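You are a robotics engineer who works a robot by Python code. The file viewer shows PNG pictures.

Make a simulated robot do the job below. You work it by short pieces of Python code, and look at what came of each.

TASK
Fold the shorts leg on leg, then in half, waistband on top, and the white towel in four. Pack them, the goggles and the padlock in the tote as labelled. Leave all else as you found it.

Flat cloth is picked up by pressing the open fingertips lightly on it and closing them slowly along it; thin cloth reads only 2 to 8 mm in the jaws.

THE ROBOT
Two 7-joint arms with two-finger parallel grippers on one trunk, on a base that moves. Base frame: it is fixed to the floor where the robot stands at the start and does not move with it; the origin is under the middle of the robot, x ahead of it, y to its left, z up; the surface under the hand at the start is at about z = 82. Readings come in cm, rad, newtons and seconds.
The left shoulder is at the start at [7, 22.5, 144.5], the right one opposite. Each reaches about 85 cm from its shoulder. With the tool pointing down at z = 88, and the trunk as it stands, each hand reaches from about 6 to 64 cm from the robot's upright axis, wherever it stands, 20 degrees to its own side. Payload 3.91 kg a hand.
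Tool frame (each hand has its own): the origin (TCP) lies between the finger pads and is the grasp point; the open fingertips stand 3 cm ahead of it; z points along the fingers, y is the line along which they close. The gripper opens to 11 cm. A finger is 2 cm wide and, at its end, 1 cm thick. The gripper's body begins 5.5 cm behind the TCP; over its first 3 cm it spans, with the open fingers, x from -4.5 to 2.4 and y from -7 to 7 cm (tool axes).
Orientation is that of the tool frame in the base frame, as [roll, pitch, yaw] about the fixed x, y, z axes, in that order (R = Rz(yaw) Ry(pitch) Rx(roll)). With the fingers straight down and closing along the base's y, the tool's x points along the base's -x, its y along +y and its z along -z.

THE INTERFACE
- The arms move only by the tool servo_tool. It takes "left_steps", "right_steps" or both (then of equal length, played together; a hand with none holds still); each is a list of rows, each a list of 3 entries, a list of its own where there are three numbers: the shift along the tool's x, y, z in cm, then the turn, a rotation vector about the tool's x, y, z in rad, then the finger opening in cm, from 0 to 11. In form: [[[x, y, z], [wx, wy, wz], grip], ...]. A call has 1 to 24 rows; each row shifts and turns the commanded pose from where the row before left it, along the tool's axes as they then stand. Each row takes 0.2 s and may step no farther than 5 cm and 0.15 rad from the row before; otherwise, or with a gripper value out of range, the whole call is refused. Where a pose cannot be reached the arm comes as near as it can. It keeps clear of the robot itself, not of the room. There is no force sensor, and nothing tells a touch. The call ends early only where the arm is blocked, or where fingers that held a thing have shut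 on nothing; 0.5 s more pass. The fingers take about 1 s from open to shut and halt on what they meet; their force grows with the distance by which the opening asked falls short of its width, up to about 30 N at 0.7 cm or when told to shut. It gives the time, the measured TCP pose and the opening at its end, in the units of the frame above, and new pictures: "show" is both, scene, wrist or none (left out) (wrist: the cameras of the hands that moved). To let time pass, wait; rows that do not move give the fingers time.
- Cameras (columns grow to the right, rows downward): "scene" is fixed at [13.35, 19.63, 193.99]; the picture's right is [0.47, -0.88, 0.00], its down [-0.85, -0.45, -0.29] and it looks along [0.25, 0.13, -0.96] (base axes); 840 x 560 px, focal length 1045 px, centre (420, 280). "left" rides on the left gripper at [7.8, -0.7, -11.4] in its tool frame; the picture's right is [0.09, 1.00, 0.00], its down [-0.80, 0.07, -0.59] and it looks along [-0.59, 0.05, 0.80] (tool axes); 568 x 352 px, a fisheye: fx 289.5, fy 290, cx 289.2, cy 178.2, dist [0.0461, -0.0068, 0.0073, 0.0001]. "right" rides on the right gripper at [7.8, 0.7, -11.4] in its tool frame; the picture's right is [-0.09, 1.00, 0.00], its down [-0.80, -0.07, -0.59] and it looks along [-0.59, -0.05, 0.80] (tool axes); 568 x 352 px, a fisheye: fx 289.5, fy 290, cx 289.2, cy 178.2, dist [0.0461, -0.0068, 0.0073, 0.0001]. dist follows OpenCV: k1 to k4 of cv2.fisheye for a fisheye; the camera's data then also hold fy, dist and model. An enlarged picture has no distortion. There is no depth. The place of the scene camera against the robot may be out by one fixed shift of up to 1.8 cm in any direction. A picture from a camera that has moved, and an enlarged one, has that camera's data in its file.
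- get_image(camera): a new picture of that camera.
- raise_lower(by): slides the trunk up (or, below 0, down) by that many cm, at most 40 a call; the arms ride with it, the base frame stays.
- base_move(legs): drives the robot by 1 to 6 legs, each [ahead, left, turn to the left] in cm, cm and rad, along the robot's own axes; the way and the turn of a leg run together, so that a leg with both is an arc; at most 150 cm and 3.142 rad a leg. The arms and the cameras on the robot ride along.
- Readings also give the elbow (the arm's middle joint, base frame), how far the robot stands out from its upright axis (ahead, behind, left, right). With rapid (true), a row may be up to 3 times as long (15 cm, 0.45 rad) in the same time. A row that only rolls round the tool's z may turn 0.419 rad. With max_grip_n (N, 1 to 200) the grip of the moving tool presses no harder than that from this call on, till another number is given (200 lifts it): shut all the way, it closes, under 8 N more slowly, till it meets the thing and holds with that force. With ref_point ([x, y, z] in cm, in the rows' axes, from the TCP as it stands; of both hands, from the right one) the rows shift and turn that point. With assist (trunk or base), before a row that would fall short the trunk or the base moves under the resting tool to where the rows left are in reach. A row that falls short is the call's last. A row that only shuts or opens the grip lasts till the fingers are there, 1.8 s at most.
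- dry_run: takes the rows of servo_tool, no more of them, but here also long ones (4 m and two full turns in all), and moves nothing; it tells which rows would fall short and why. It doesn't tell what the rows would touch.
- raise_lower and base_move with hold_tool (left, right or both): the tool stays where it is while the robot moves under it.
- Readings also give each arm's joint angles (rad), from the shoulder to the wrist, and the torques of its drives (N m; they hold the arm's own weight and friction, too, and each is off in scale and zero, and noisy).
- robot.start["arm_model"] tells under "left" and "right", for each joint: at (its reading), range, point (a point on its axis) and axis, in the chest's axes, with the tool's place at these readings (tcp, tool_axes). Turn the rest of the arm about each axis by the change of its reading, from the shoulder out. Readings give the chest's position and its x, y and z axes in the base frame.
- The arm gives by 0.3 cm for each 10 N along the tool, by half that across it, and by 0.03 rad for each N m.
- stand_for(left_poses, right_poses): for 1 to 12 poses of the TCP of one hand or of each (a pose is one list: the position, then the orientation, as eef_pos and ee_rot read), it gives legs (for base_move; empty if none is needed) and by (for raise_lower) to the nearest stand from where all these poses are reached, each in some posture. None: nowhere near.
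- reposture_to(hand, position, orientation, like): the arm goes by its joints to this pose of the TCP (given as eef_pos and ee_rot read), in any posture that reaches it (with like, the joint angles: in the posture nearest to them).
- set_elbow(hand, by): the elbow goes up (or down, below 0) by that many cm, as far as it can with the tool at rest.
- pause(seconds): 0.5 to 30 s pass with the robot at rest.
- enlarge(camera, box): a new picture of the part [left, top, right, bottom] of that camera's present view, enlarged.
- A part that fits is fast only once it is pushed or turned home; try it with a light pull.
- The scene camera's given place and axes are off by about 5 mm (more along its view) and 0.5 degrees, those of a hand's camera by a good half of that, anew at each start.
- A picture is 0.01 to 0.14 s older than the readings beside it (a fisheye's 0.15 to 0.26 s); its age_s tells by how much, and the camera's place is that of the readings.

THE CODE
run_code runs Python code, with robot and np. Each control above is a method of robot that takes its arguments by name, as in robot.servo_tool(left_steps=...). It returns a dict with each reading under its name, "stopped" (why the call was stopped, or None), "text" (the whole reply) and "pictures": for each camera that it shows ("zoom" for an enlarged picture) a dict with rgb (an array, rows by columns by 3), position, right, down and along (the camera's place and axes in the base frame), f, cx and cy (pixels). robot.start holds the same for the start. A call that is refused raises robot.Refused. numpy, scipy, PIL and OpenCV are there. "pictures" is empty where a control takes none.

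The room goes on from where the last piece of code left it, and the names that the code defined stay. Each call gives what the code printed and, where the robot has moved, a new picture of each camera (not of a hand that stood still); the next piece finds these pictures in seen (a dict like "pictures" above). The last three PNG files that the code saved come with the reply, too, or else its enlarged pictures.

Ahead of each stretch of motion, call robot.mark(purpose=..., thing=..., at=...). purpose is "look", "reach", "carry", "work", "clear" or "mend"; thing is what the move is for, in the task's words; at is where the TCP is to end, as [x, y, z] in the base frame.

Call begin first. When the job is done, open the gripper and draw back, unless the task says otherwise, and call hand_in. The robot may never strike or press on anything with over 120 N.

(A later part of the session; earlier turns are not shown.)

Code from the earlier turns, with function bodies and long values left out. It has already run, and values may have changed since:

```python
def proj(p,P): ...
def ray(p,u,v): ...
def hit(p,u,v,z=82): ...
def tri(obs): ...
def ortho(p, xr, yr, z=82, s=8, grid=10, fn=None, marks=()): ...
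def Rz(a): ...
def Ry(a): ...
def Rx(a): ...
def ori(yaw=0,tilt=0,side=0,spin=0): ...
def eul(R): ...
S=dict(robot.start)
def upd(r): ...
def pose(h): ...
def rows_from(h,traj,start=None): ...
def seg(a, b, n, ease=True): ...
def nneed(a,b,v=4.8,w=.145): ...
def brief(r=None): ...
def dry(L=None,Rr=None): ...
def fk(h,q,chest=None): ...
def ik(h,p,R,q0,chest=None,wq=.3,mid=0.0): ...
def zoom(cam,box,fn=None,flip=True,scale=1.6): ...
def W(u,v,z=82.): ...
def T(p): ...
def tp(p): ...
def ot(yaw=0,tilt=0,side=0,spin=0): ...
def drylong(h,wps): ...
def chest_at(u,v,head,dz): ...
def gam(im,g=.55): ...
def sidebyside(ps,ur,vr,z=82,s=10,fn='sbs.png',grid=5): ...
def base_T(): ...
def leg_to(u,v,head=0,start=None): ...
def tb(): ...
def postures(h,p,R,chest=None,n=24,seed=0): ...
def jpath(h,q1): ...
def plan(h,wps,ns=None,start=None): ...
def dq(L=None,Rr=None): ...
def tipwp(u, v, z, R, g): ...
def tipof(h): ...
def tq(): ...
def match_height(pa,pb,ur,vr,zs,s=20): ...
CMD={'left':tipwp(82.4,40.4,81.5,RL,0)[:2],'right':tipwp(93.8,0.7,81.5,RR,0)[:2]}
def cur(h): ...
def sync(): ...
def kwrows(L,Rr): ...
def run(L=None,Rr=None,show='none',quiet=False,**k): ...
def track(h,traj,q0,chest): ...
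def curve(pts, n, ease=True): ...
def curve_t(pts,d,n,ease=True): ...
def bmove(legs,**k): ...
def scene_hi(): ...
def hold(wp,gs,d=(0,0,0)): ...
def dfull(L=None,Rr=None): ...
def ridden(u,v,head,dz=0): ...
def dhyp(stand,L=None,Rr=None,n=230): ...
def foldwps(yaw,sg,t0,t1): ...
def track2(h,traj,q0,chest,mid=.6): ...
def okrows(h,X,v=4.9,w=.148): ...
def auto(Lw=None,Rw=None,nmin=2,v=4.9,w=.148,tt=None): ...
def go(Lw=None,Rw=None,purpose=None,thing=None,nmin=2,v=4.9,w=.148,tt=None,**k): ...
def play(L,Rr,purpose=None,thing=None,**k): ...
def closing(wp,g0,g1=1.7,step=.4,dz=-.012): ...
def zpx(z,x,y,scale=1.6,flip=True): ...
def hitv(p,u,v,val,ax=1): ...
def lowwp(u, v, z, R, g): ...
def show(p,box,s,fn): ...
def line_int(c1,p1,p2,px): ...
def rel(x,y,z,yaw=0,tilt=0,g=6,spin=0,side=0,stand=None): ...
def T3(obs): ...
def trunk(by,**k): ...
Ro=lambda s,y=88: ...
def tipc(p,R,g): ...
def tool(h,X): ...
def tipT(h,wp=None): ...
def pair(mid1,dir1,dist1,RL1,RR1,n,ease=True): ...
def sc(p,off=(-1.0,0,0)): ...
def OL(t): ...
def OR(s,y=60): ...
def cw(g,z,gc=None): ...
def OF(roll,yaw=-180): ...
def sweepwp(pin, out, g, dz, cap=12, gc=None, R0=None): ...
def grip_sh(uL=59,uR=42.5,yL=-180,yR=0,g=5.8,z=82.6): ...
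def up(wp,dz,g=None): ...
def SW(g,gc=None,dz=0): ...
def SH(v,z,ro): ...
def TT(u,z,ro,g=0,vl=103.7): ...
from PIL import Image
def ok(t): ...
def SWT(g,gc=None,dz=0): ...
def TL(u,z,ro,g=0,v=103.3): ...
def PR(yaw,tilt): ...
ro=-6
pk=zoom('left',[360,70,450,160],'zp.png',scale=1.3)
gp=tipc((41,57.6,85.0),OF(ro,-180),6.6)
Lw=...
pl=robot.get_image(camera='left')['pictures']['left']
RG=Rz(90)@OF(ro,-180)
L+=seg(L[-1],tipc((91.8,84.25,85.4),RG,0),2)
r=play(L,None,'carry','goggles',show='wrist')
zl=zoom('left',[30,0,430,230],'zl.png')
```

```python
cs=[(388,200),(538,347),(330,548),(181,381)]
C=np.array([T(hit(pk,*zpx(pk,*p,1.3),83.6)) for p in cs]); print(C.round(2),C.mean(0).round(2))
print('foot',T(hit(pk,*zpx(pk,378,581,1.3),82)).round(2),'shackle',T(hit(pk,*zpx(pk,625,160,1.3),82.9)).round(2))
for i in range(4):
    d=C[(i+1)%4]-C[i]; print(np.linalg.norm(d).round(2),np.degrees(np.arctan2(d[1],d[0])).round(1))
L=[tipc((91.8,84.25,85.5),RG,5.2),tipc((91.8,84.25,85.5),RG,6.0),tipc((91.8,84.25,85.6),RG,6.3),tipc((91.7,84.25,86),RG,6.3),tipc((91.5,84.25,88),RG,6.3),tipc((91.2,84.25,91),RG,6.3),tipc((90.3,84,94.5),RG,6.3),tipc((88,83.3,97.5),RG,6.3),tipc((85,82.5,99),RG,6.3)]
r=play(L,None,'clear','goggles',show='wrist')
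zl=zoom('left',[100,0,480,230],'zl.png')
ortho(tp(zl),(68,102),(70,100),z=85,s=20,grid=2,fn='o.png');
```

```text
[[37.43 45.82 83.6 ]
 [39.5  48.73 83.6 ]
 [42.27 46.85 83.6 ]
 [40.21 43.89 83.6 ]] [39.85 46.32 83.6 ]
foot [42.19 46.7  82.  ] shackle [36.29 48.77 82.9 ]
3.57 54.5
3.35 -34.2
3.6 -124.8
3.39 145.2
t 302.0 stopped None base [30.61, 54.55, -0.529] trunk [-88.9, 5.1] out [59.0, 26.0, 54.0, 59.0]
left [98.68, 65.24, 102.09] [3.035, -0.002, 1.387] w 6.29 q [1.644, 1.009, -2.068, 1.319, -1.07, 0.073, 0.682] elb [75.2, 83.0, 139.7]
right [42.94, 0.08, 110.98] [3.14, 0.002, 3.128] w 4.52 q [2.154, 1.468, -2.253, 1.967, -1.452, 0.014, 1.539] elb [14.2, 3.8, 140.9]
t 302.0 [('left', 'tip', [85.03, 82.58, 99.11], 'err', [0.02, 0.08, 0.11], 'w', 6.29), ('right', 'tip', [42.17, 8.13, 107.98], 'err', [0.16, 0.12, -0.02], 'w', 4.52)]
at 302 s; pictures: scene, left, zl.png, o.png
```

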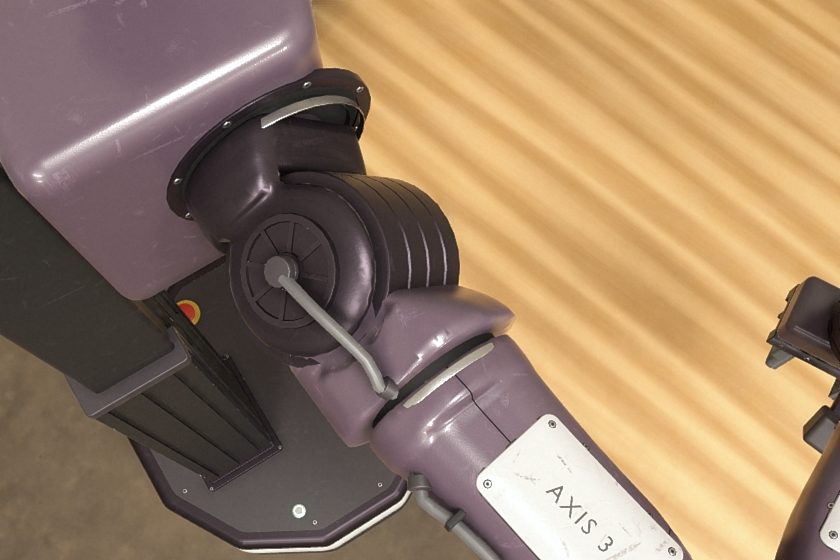

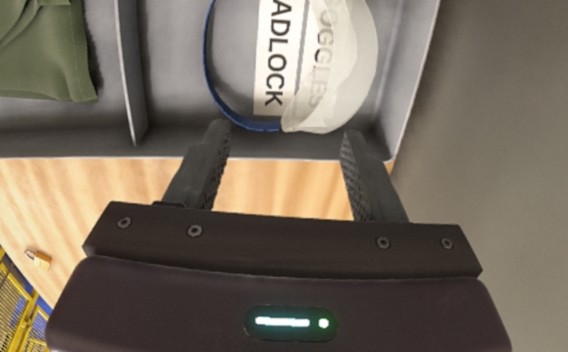

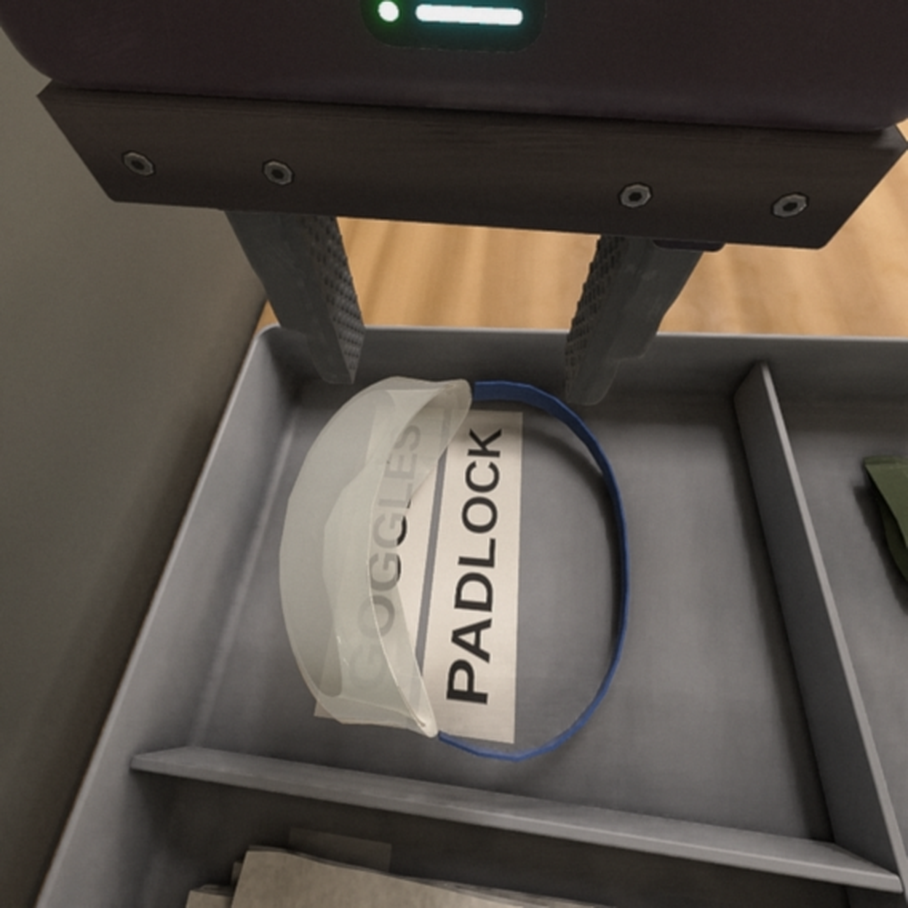

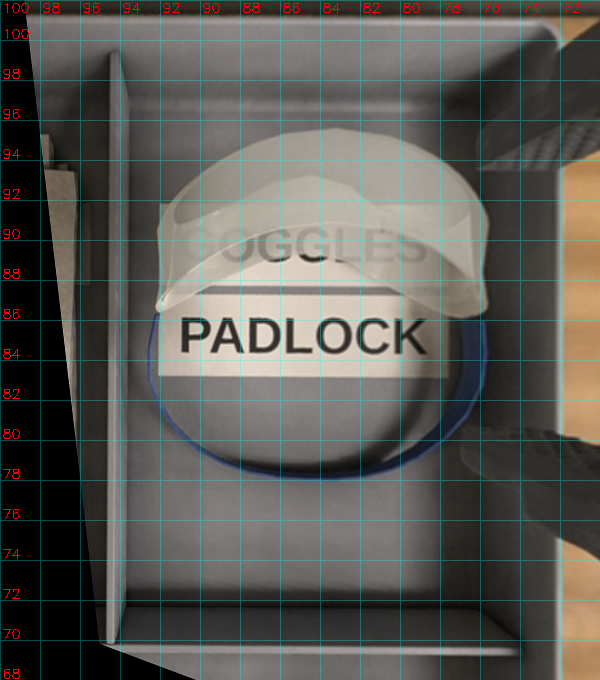

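```python
RP=PR(-35.2,0)
Lw=[tipc((66,68,98.5),Rz(40)@OF(-3,-180),6),tipc((44,49.5,93),PR(-27,0),5.8),tipc((39.8,46.35,86.5),RP,5.6)]
print(dq(Lw+[tipc((39.8,46.35,82.3),RP,5.6),tipc((42,48,94),RP,0),tipc((75.8,80.6,93),PR(0,0),0),tipc((75.8,80.6,82.7),PR(0,0),0)]))
r=go(Lw,None,'reach','padlock',nmin=18,show='wrist')
zl=zoom('left',[190,20,390,180],'zl.png',scale=1.3)
ortho(tp(zl),(32,48),(38,54),z=83.6,s=36,grid=2,fn='o.png',marks=[(39.8,46.35)]);
```

```text
every row is in reach
t 307.5 stopped None base [30.61, 54.55, -0.529] trunk [-88.9, 5.1] out [43.0, 26.0, 28.0, 59.0]
left [47.8, 38.17, 89.61] [-3.14, 0.003, -0.801] w 5.68 q [1.286, -0.138, -2.183, 1.707, -1.037, -0.354, -0.01] elb [69.1, 51.6, 130.1]
right [42.79, 0.04, 110.98] [3.14, 0.002, 3.128] w 4.52 q [2.173, 1.463, -2.274, 1.972, -1.447, 0.014, 1.546] elb [14.3, 3.7, 141.1]
t 307.5 [('left', 'tip', [39.8, 46.46, 86.61], 'err', [0.0, 0.1, 0.11], 'w', 5.68), ('right', 'tip', [42.03, 8.06, 107.98], 'err', [0.02, 0.06, -0.02], 'w', 4.52)]
at 308 s; pictures: scene, left, zl.png, o.png
```

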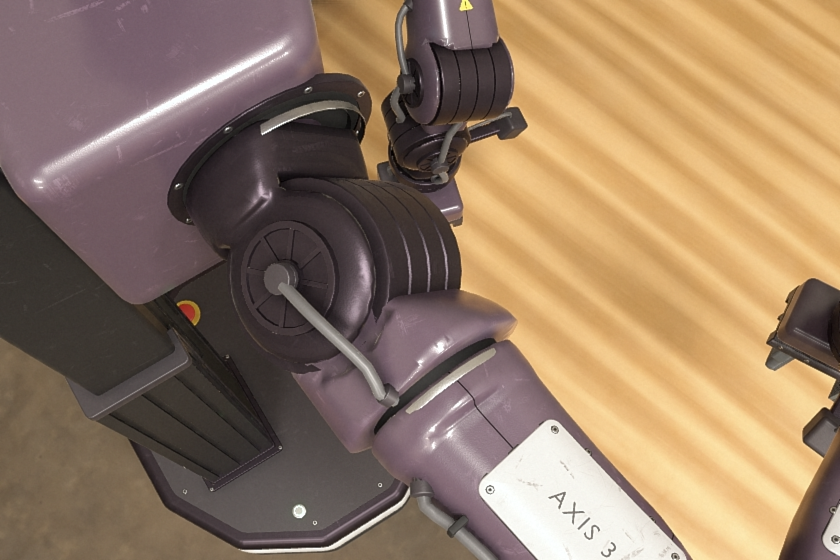

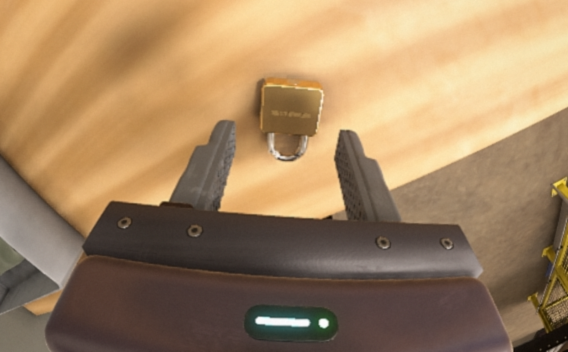

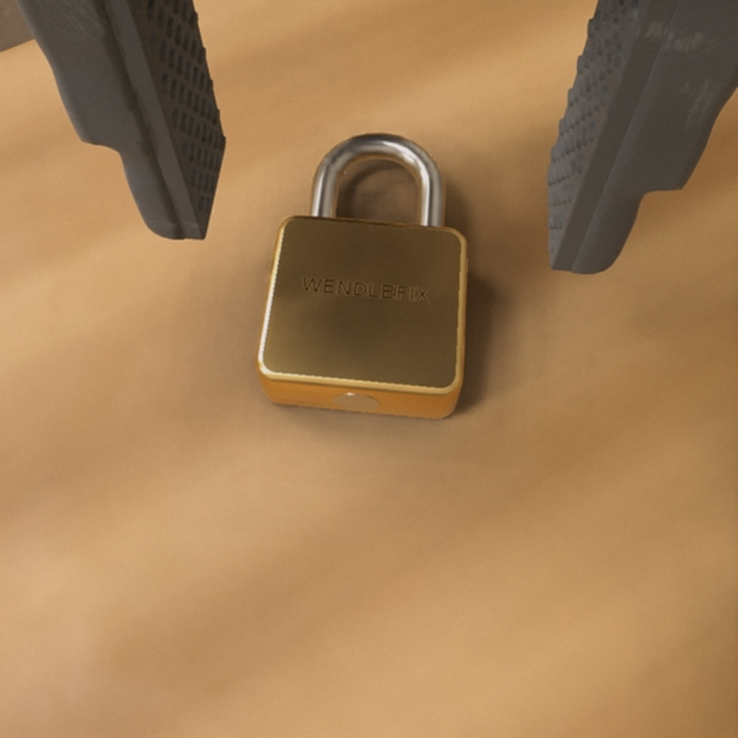

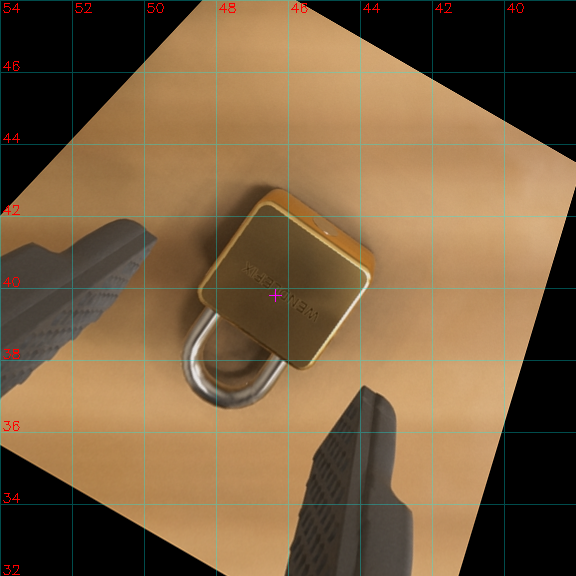

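```python
gp=tipc((39.95,46.1,82.25),RP,5.4)
L=seg(cur('left'),tipc((39.95,46.1,83.5),RP,5.5),2); L+=seg(L[-1],gp,2)
r=play(L,None,'reach','padlock',quiet=True)
if r:
    r=play([(gp[0],gp[1],0.)],None,'reach','padlock',max_grip_n=22,quiet=True)
    if r and 3.0<S['left_gripper_width']<4.0:
        Lw=[tipc((41,47,89),RP,0),tipc((49,55,95),PR(-28,0),0),tipc((68,73.5,96),PR(-7,0),0),tipc((75.7,80.6,91),PR(0,0),0)]
        r=go(Lw,None,'carry','padlock',nmin=17,show='wrist')
        zl=zoom('left',[140,0,440,220],'zl.png')
        Image.fromarray(np.hstack([ortho(tp(zl),(66,86),(72,92),z=z,s=26,grid=2) for z in (84.5,87,92.2)])).save('o.png')
```

```text
t 308.8 [('left', 'tip', [39.93, 46.24, 82.35], 'err', [-0.03, 0.14, 0.1], 'w', 5.39), ('right', 'tip', [42.04, 8.07, 107.99], 'err', [0.03, 0.07, -0.01], 'w', 4.52)]
t 309.7 [('left', 'tip', [39.89, 46.18, 82.36], 'err', [-0.05, 0.06, 0.11], 'w', 3.97), ('right', 'tip', [42.03, 8.04, 107.97], 'err', [0.03, 0.04, -0.03], 'w', 4.52)]
t 313.6 stopped None base [30.61, 54.55, -0.529] trunk [-88.9, 5.1] out [56.0, 26.0, 55.0, 59.0]
left [89.48, 65.23, 94.16] [-3.136, 0.0, -0.19] w 3.94 q [1.513, 1.033, -2.14, 1.503, -0.951, 0.003, -0.754] elb [74.8, 83.8, 137.4]
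right [42.88, 0.14, 111.02] [-3.142, 0.002, 3.128] w 4.52 q [2.173, 1.468, -2.274, 1.97, -1.449, 0.012, 1.541] elb [14.2, 3.8, 141.0]
t 313.6 [('left', 'tip', [75.67, 80.86, 91.16], 'err', [-0.03, 0.24, 0.16], 'w', 3.94), ('right', 'tip', [42.1, 8.17, 108.02], 'err', [0.09, 0.17, 0.02], 'w', 4.52)]
at 314 s; pictures: scene, left, zl.png, o.png
```

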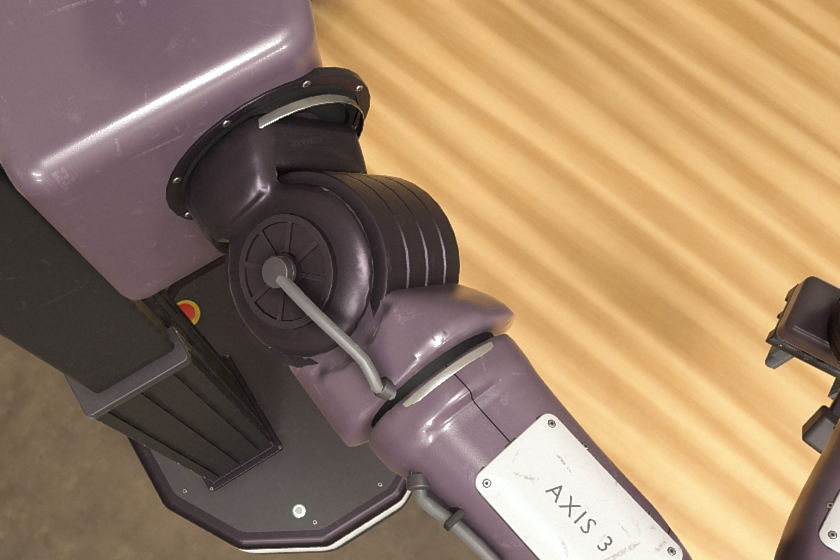

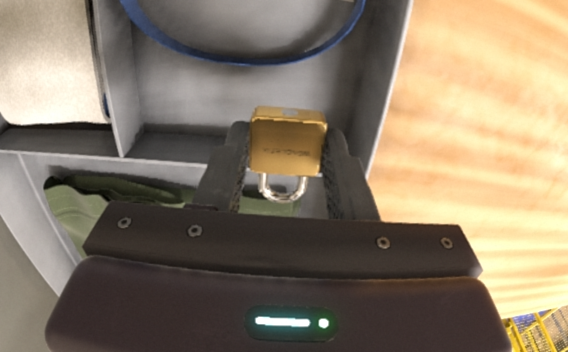

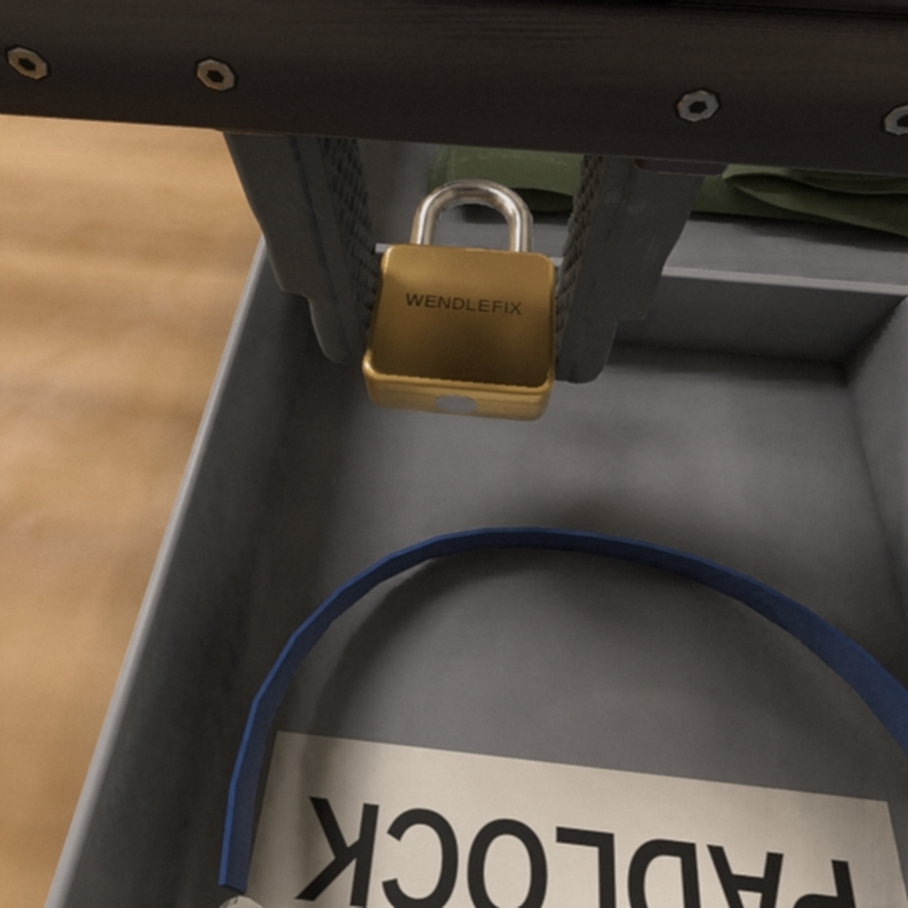

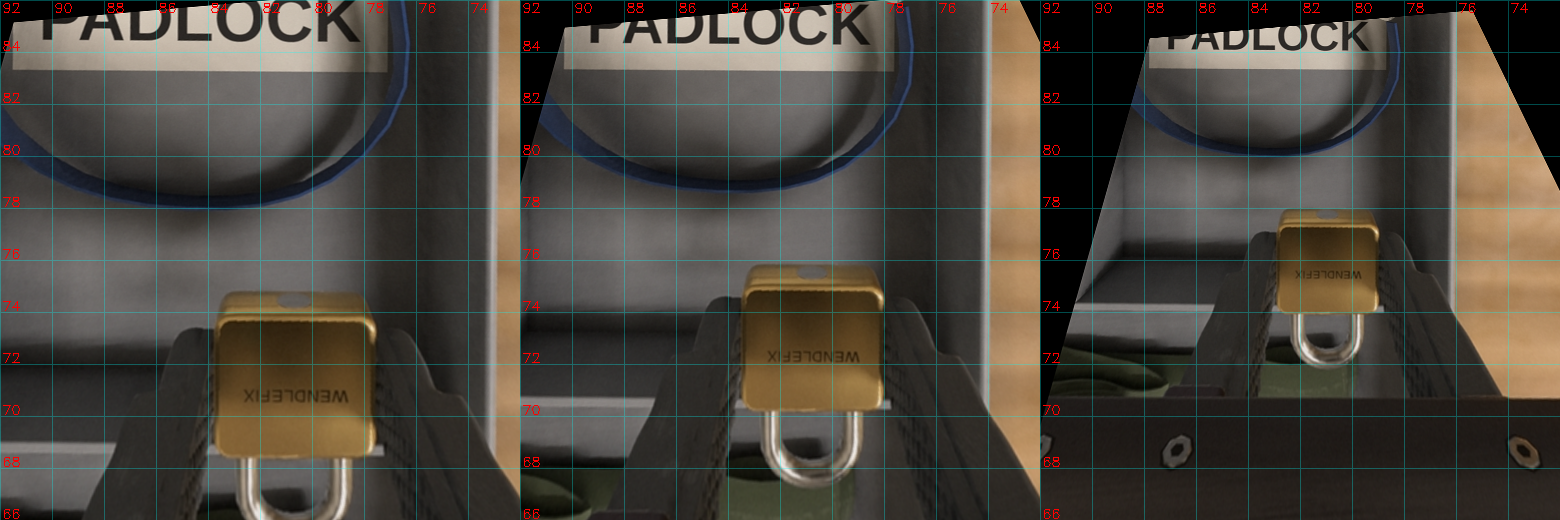

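```python
R0=PR(0,0)
L=seg(cur('left'),tipc((75.55,80.25,86),R0,0),2); L+=seg(L[-1],tipc((75.55,80.25,83.4),R0,0),2); L+=seg(L[-1],tipc((75.55,80.25,82.5),R0,0),2)
r=play(L,None,'carry','padlock',show='wrist')
zl=zoom('left',[140,0,440,220],'zl.png')
```

```text
t 315.1 stopped None base [30.61, 54.55, -0.529] trunk [-88.9, 5.1] out [56.0, 26.0, 52.0, 59.0]
left [89.2, 64.9, 85.73] [-3.136, 0.0, -0.188] w 3.94 q [1.312, 0.874, -2.176, 1.285, -0.756, 0.04, -0.752] elb [75.7, 79.8, 133.0]
right [42.81, 0.13, 111.0] [3.14, 0.002, 3.128] w 4.52 q [2.175, 1.468, -2.274, 1.97, -1.45, 0.014, 1.541] elb [14.2, 3.8, 140.9]
t 315.1 [('left', 'tip', [75.46, 80.48, 82.73], 'err', [-0.09, 0.21, 0.23], 'w', 3.94), ('right', 'tip', [42.03, 8.16, 108.0], 'err', [0.03, 0.15, 0.0], 'w', 4.52)]
at 315 s; pictures: scene, left, zl.png
```

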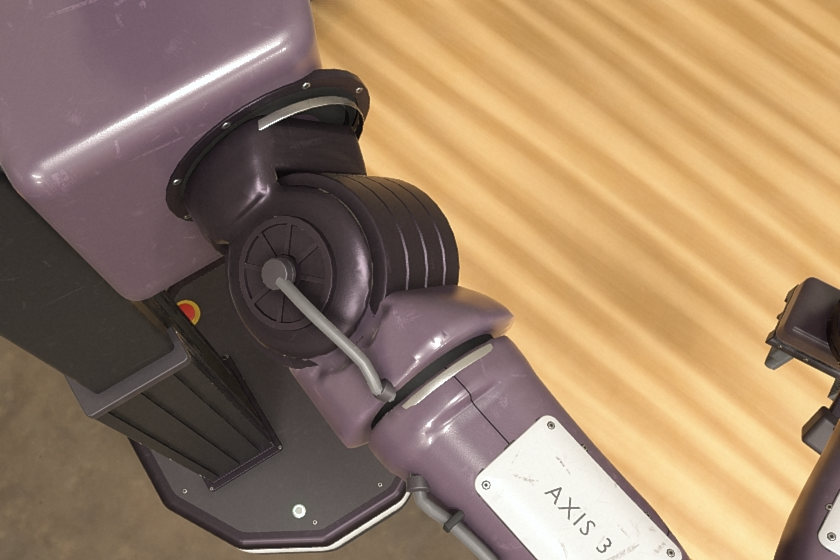

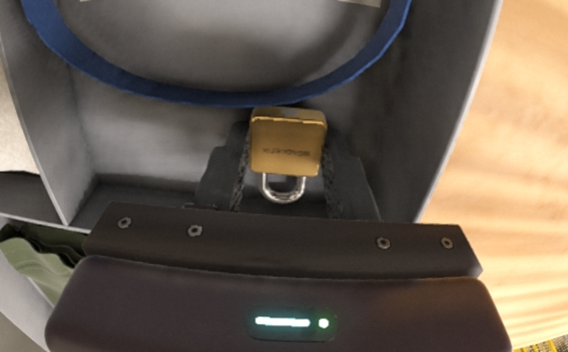

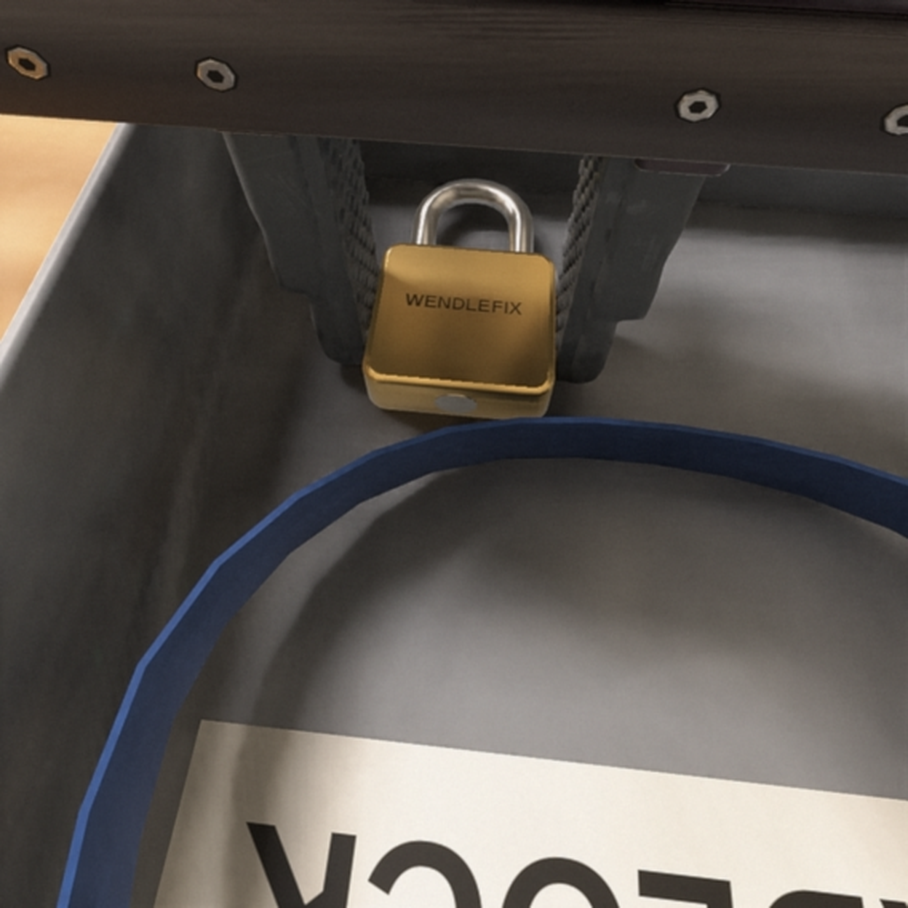

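```python
L=[tipc((75.55,80.25,82.55),R0,4.9),tipc((75.55,80.25,82.55),R0,5.0),tipc((75.55,80.25,82.6),R0,5.0),tipc((75.55,80.3,83.2),R0,5.0),tipc((75.55,80.4,85.5),R0,5.0),tipc((75.5,80.6,89),R0,5.0)]
L+=curve([L[-1],tipc((75,82,96),PR(10,0),6.5),tipc((73,89,107),Rz(50)@OF(-3,-180),9.5),tipc((70,96,114),Rz(85)@OF(-8,-180),11)],14)
print(okrows('left',L,4.9,.148),dq(L))
ch=(np.array(S['chest position']),np.array(S['chest axes']).T)
tr=track2('left',L[5::2]+L[-1:],S['left_joint angles'],ch); ev=[np.round(T(ch[0]+ch[1]@x[3])).tolist() for x in tr]; print(ev)
if okrows('left',L,4.9,.148) and max(e[1] for e in ev)<111:
    r=play(L,None,'clear','padlock',show='wrist'); print(T(S['left_elbow']))
    zl=zoom('left',[110,0,460,215],'zl.png',scale=1.9)
    pl=robot.get_image(camera='left')['pictures']['left']
    ortho(tp(pl),(33,103),(68,118),z=89,s=13,grid=5,fn='o.png');
```

```text
True left hand would fall short: row 16, 17, 18, 19, 20 (row 16: joint 5 at its end (1 is at the shoulder); short by 1.7 cm and 0.105 rad; another posture of the arm reaches the last pose; with assist the robot looks for a place from which the rows are in reach)
[[58.0, 95.0, 135.0], [56.0, 98.0, 136.0], [54.0, 100.0, 138.0], [51.0, 102.0, 139.0], [48.0, 104.0, 139.0], [45.0, 106.0, 140.0], [42.0, 107.0, 144.0], [39.0, 106.0, 149.0], [40.0, 105.0, 151.0]]
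NOT RUN 20 left hand would fall short: row 16, 17, 18, 19, 20 (row 16: joint 5 at its end (1 is at the shoulder); short by 1.7 cm and 0.105 rad; another posture of the arm reaches the last pose; with assist the robot looks for a place from which the rows are in reach)
[ 59.40611598  92.57128812 133.        ]
at 315 s; pictures: scene, zl.png, o.png
```

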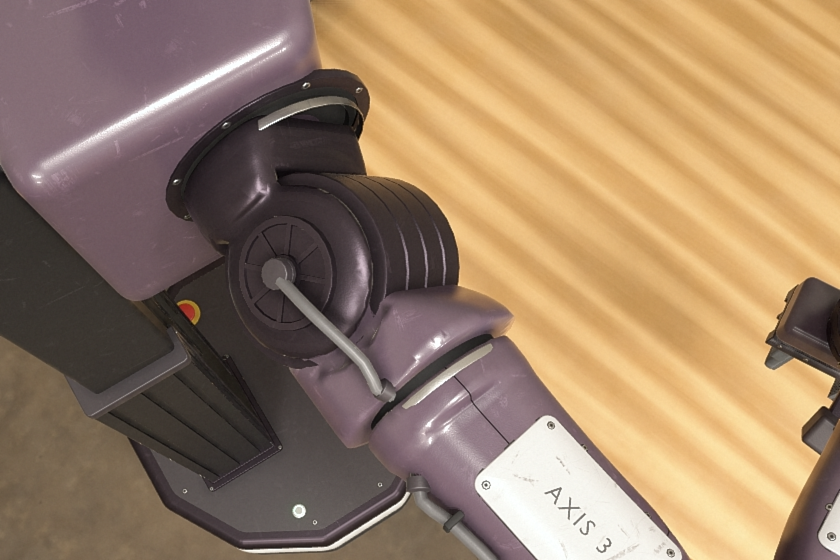

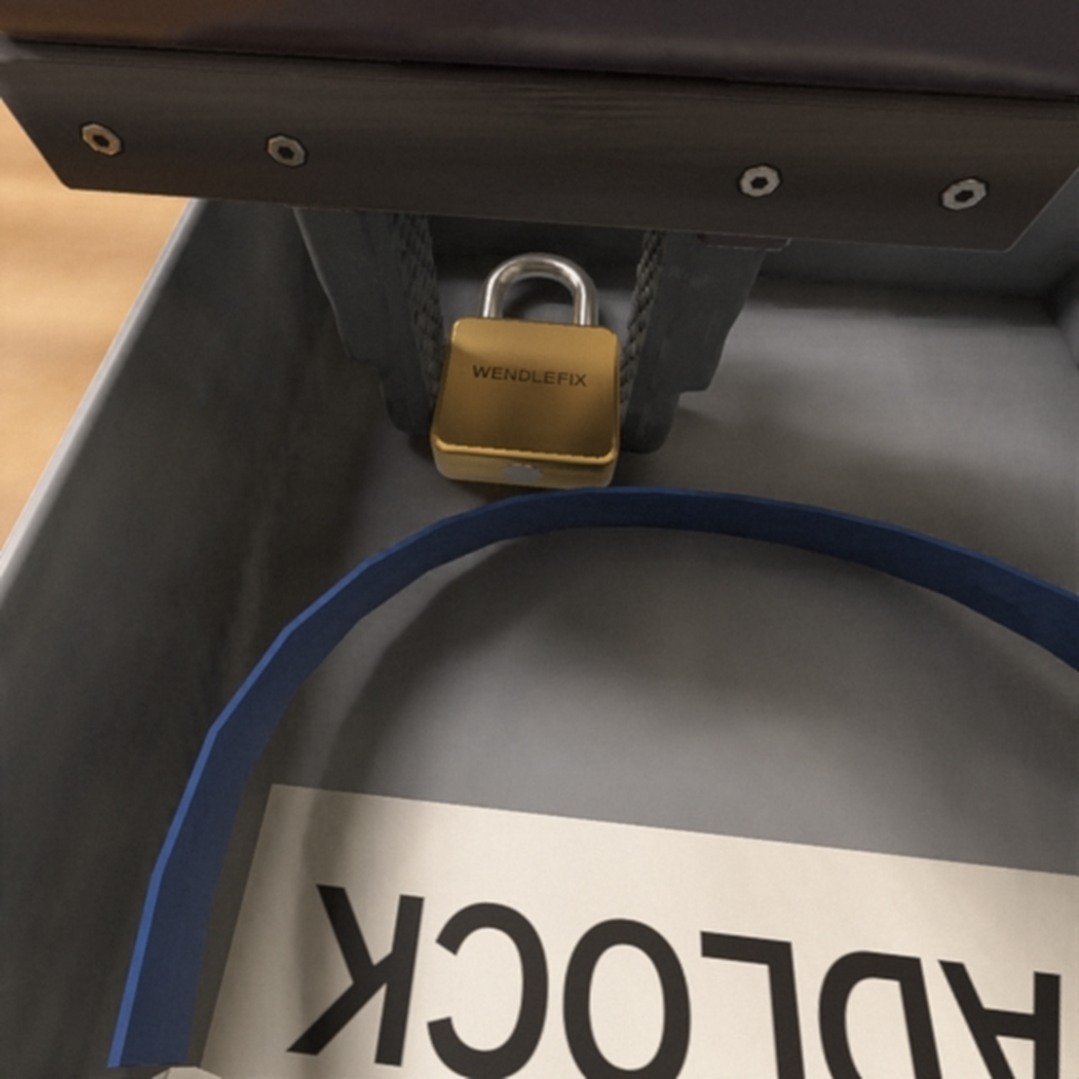

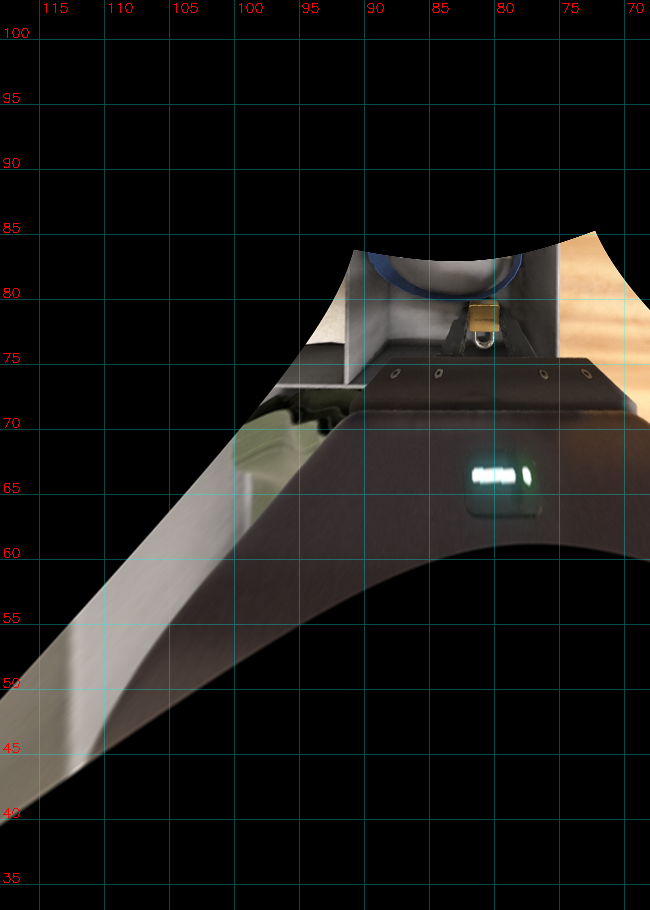

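```python
L0=L[:6]; best=None
for end in [tipc((74,95,113),Rz(80)@OF(-14,-180),11),tipc((75,93,112),Rz(80)@OF(-18,-180),11),tipc((77,93,110),Rz(80)@OF(-20,-180),11)]:
    L=L0+curve([L0[-1],tipc((75.5,82,96),Rz(10)@PR(0,4),6.5),tipc((75,88,105),Rz(48)@OF(-8,-180)@Ry(0),9.5),end],14)
    t=dq(L); print(okrows('left',L,4.9,.148),t[:150])
    if 'every row' in t and okrows('left',L,4.9,.148): best=L; break
if best:
    tr=track2('left',L[5::2]+L[-1:],S['left_joint angles'],ch); ev=[np.round(T(ch[0]+ch[1]@x[3])).tolist() for x in tr]; print(ev)
    if max(e[1] for e in ev)<111:
        r=play(best,None,'clear','padlock',show='wrist'); print(T(S['left_elbow']))
        zl=zoom('left',[100,0,450,215],'zl.png',scale=1.9)
        pl=robot.get_image(camera='left')['pictures']['left']
        ortho(tp(pl),(33,103),(68,118),z=89,s=13,grid=5,fn='o.png');
```

```text
True every row is in reach
[[58.0, 95.0, 135.0], [56.0, 98.0, 136.0], [54.0, 100.0, 137.0], [51.0, 102.0, 138.0], [48.0, 104.0, 139.0], [45.0, 106.0, 139.0], [42.0, 107.0, 140.0], [41.0, 107.0, 141.0], [41.0, 107.0, 142.0]]
t 321.0 stopped None base [30.61, 54.55, -0.529] trunk [-88.9, 5.1] out [46.0, 26.0, 61.0, 59.0]
left [89.62, 79.85, 116.06] [2.897, -0.002, 1.209] w 10.85 q [1.789, 1.754, -1.67, 1.876, -1.457, -0.075, 0.279] elb [59.9, 98.1, 138.5]
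right [42.86, 0.17, 111.03] [-3.142, 0.002, 3.126] w 4.52 q [2.173, 1.463, -2.274, 1.965, -1.445, 0.016, 1.541] elb [14.3, 3.7, 141.0]
t 321.0 [('left', 'tip', [73.79, 95.11, 113.15], 'err', [-0.22, 0.1, 0.15], 'w', 10.85), ('right', 'tip', [42.07, 8.2, 108.03], 'err', [0.07, 0.2, 0.03], 'w', 4.52)]
[ 40.45689936 107.58652004 138.5       ]
at 321 s; pictures: scene, left, zl.png, o.png
```

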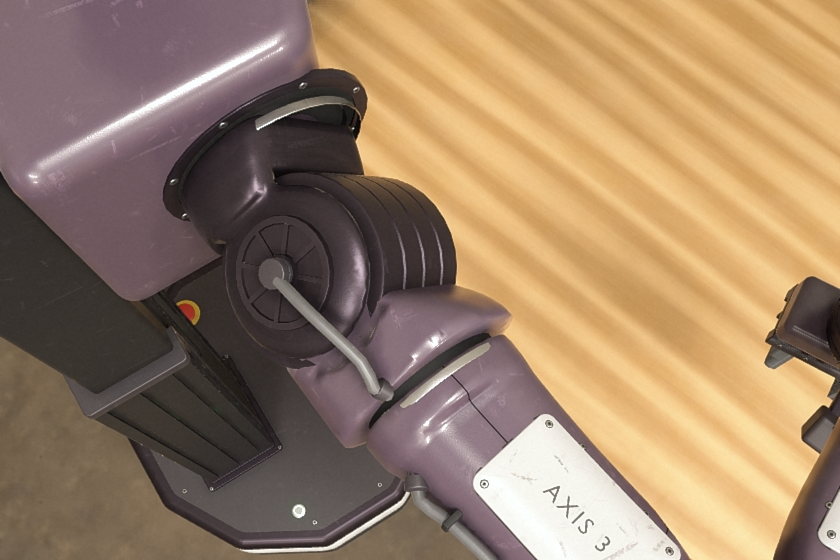

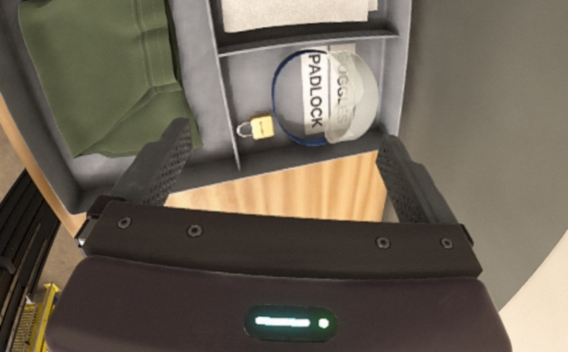

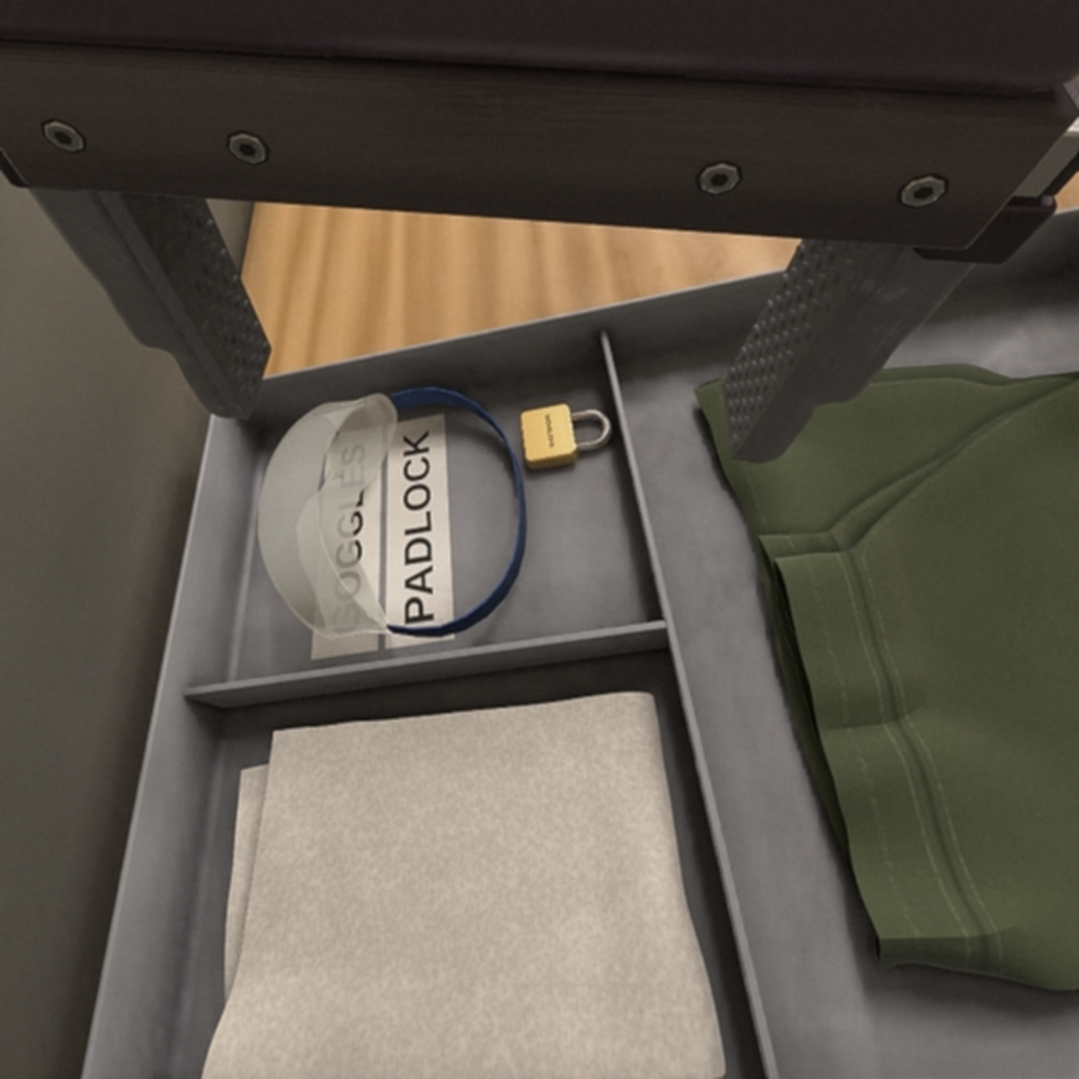

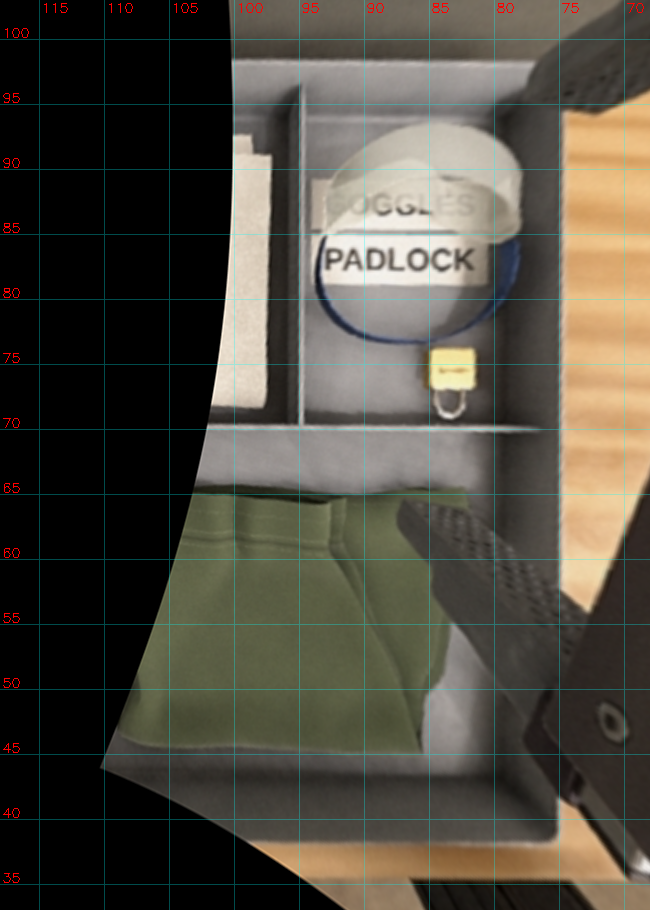

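```python
zl=zoom('left',[0,0,230,200],'zl.png',scale=1.5)
pr=robot.get_image(camera='right')['pictures']['right']; Image.fromarray(np.vstack([pr['rgb'],robot.start['pictures']['right']['rgb']])).save('r.png')
tq()
```

```text
left tip [ 73.79  95.11 113.15] w 10.85 tau [4.3, -1.57, 6.71, 0.36, 0.5, -0.11, 0.12]
right tip [ 42.07   8.2  108.03] w 4.52 tau [8.87, -7.18, 6.84, -0.64, -0.08, -0.06, -0.09]
at 321 s; pictures: zl.png, r.png
```

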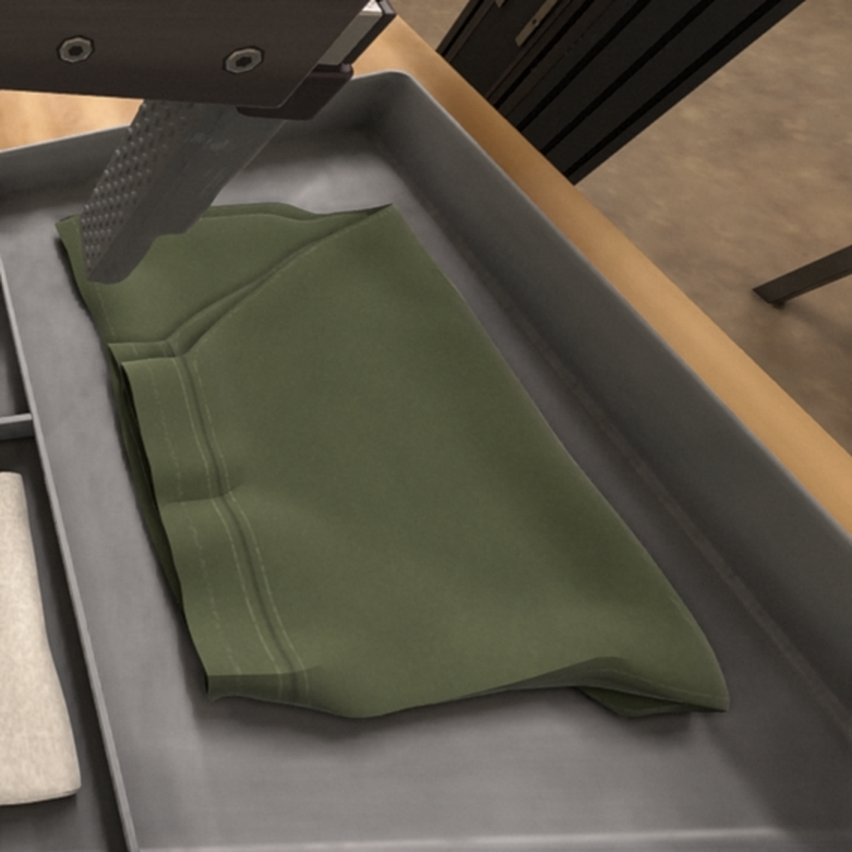

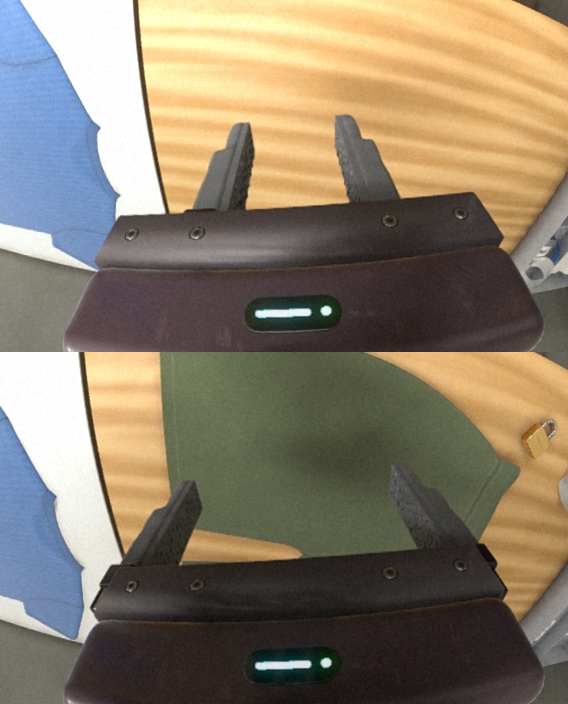

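Request:
hand_in()

```text
Handed in.
```

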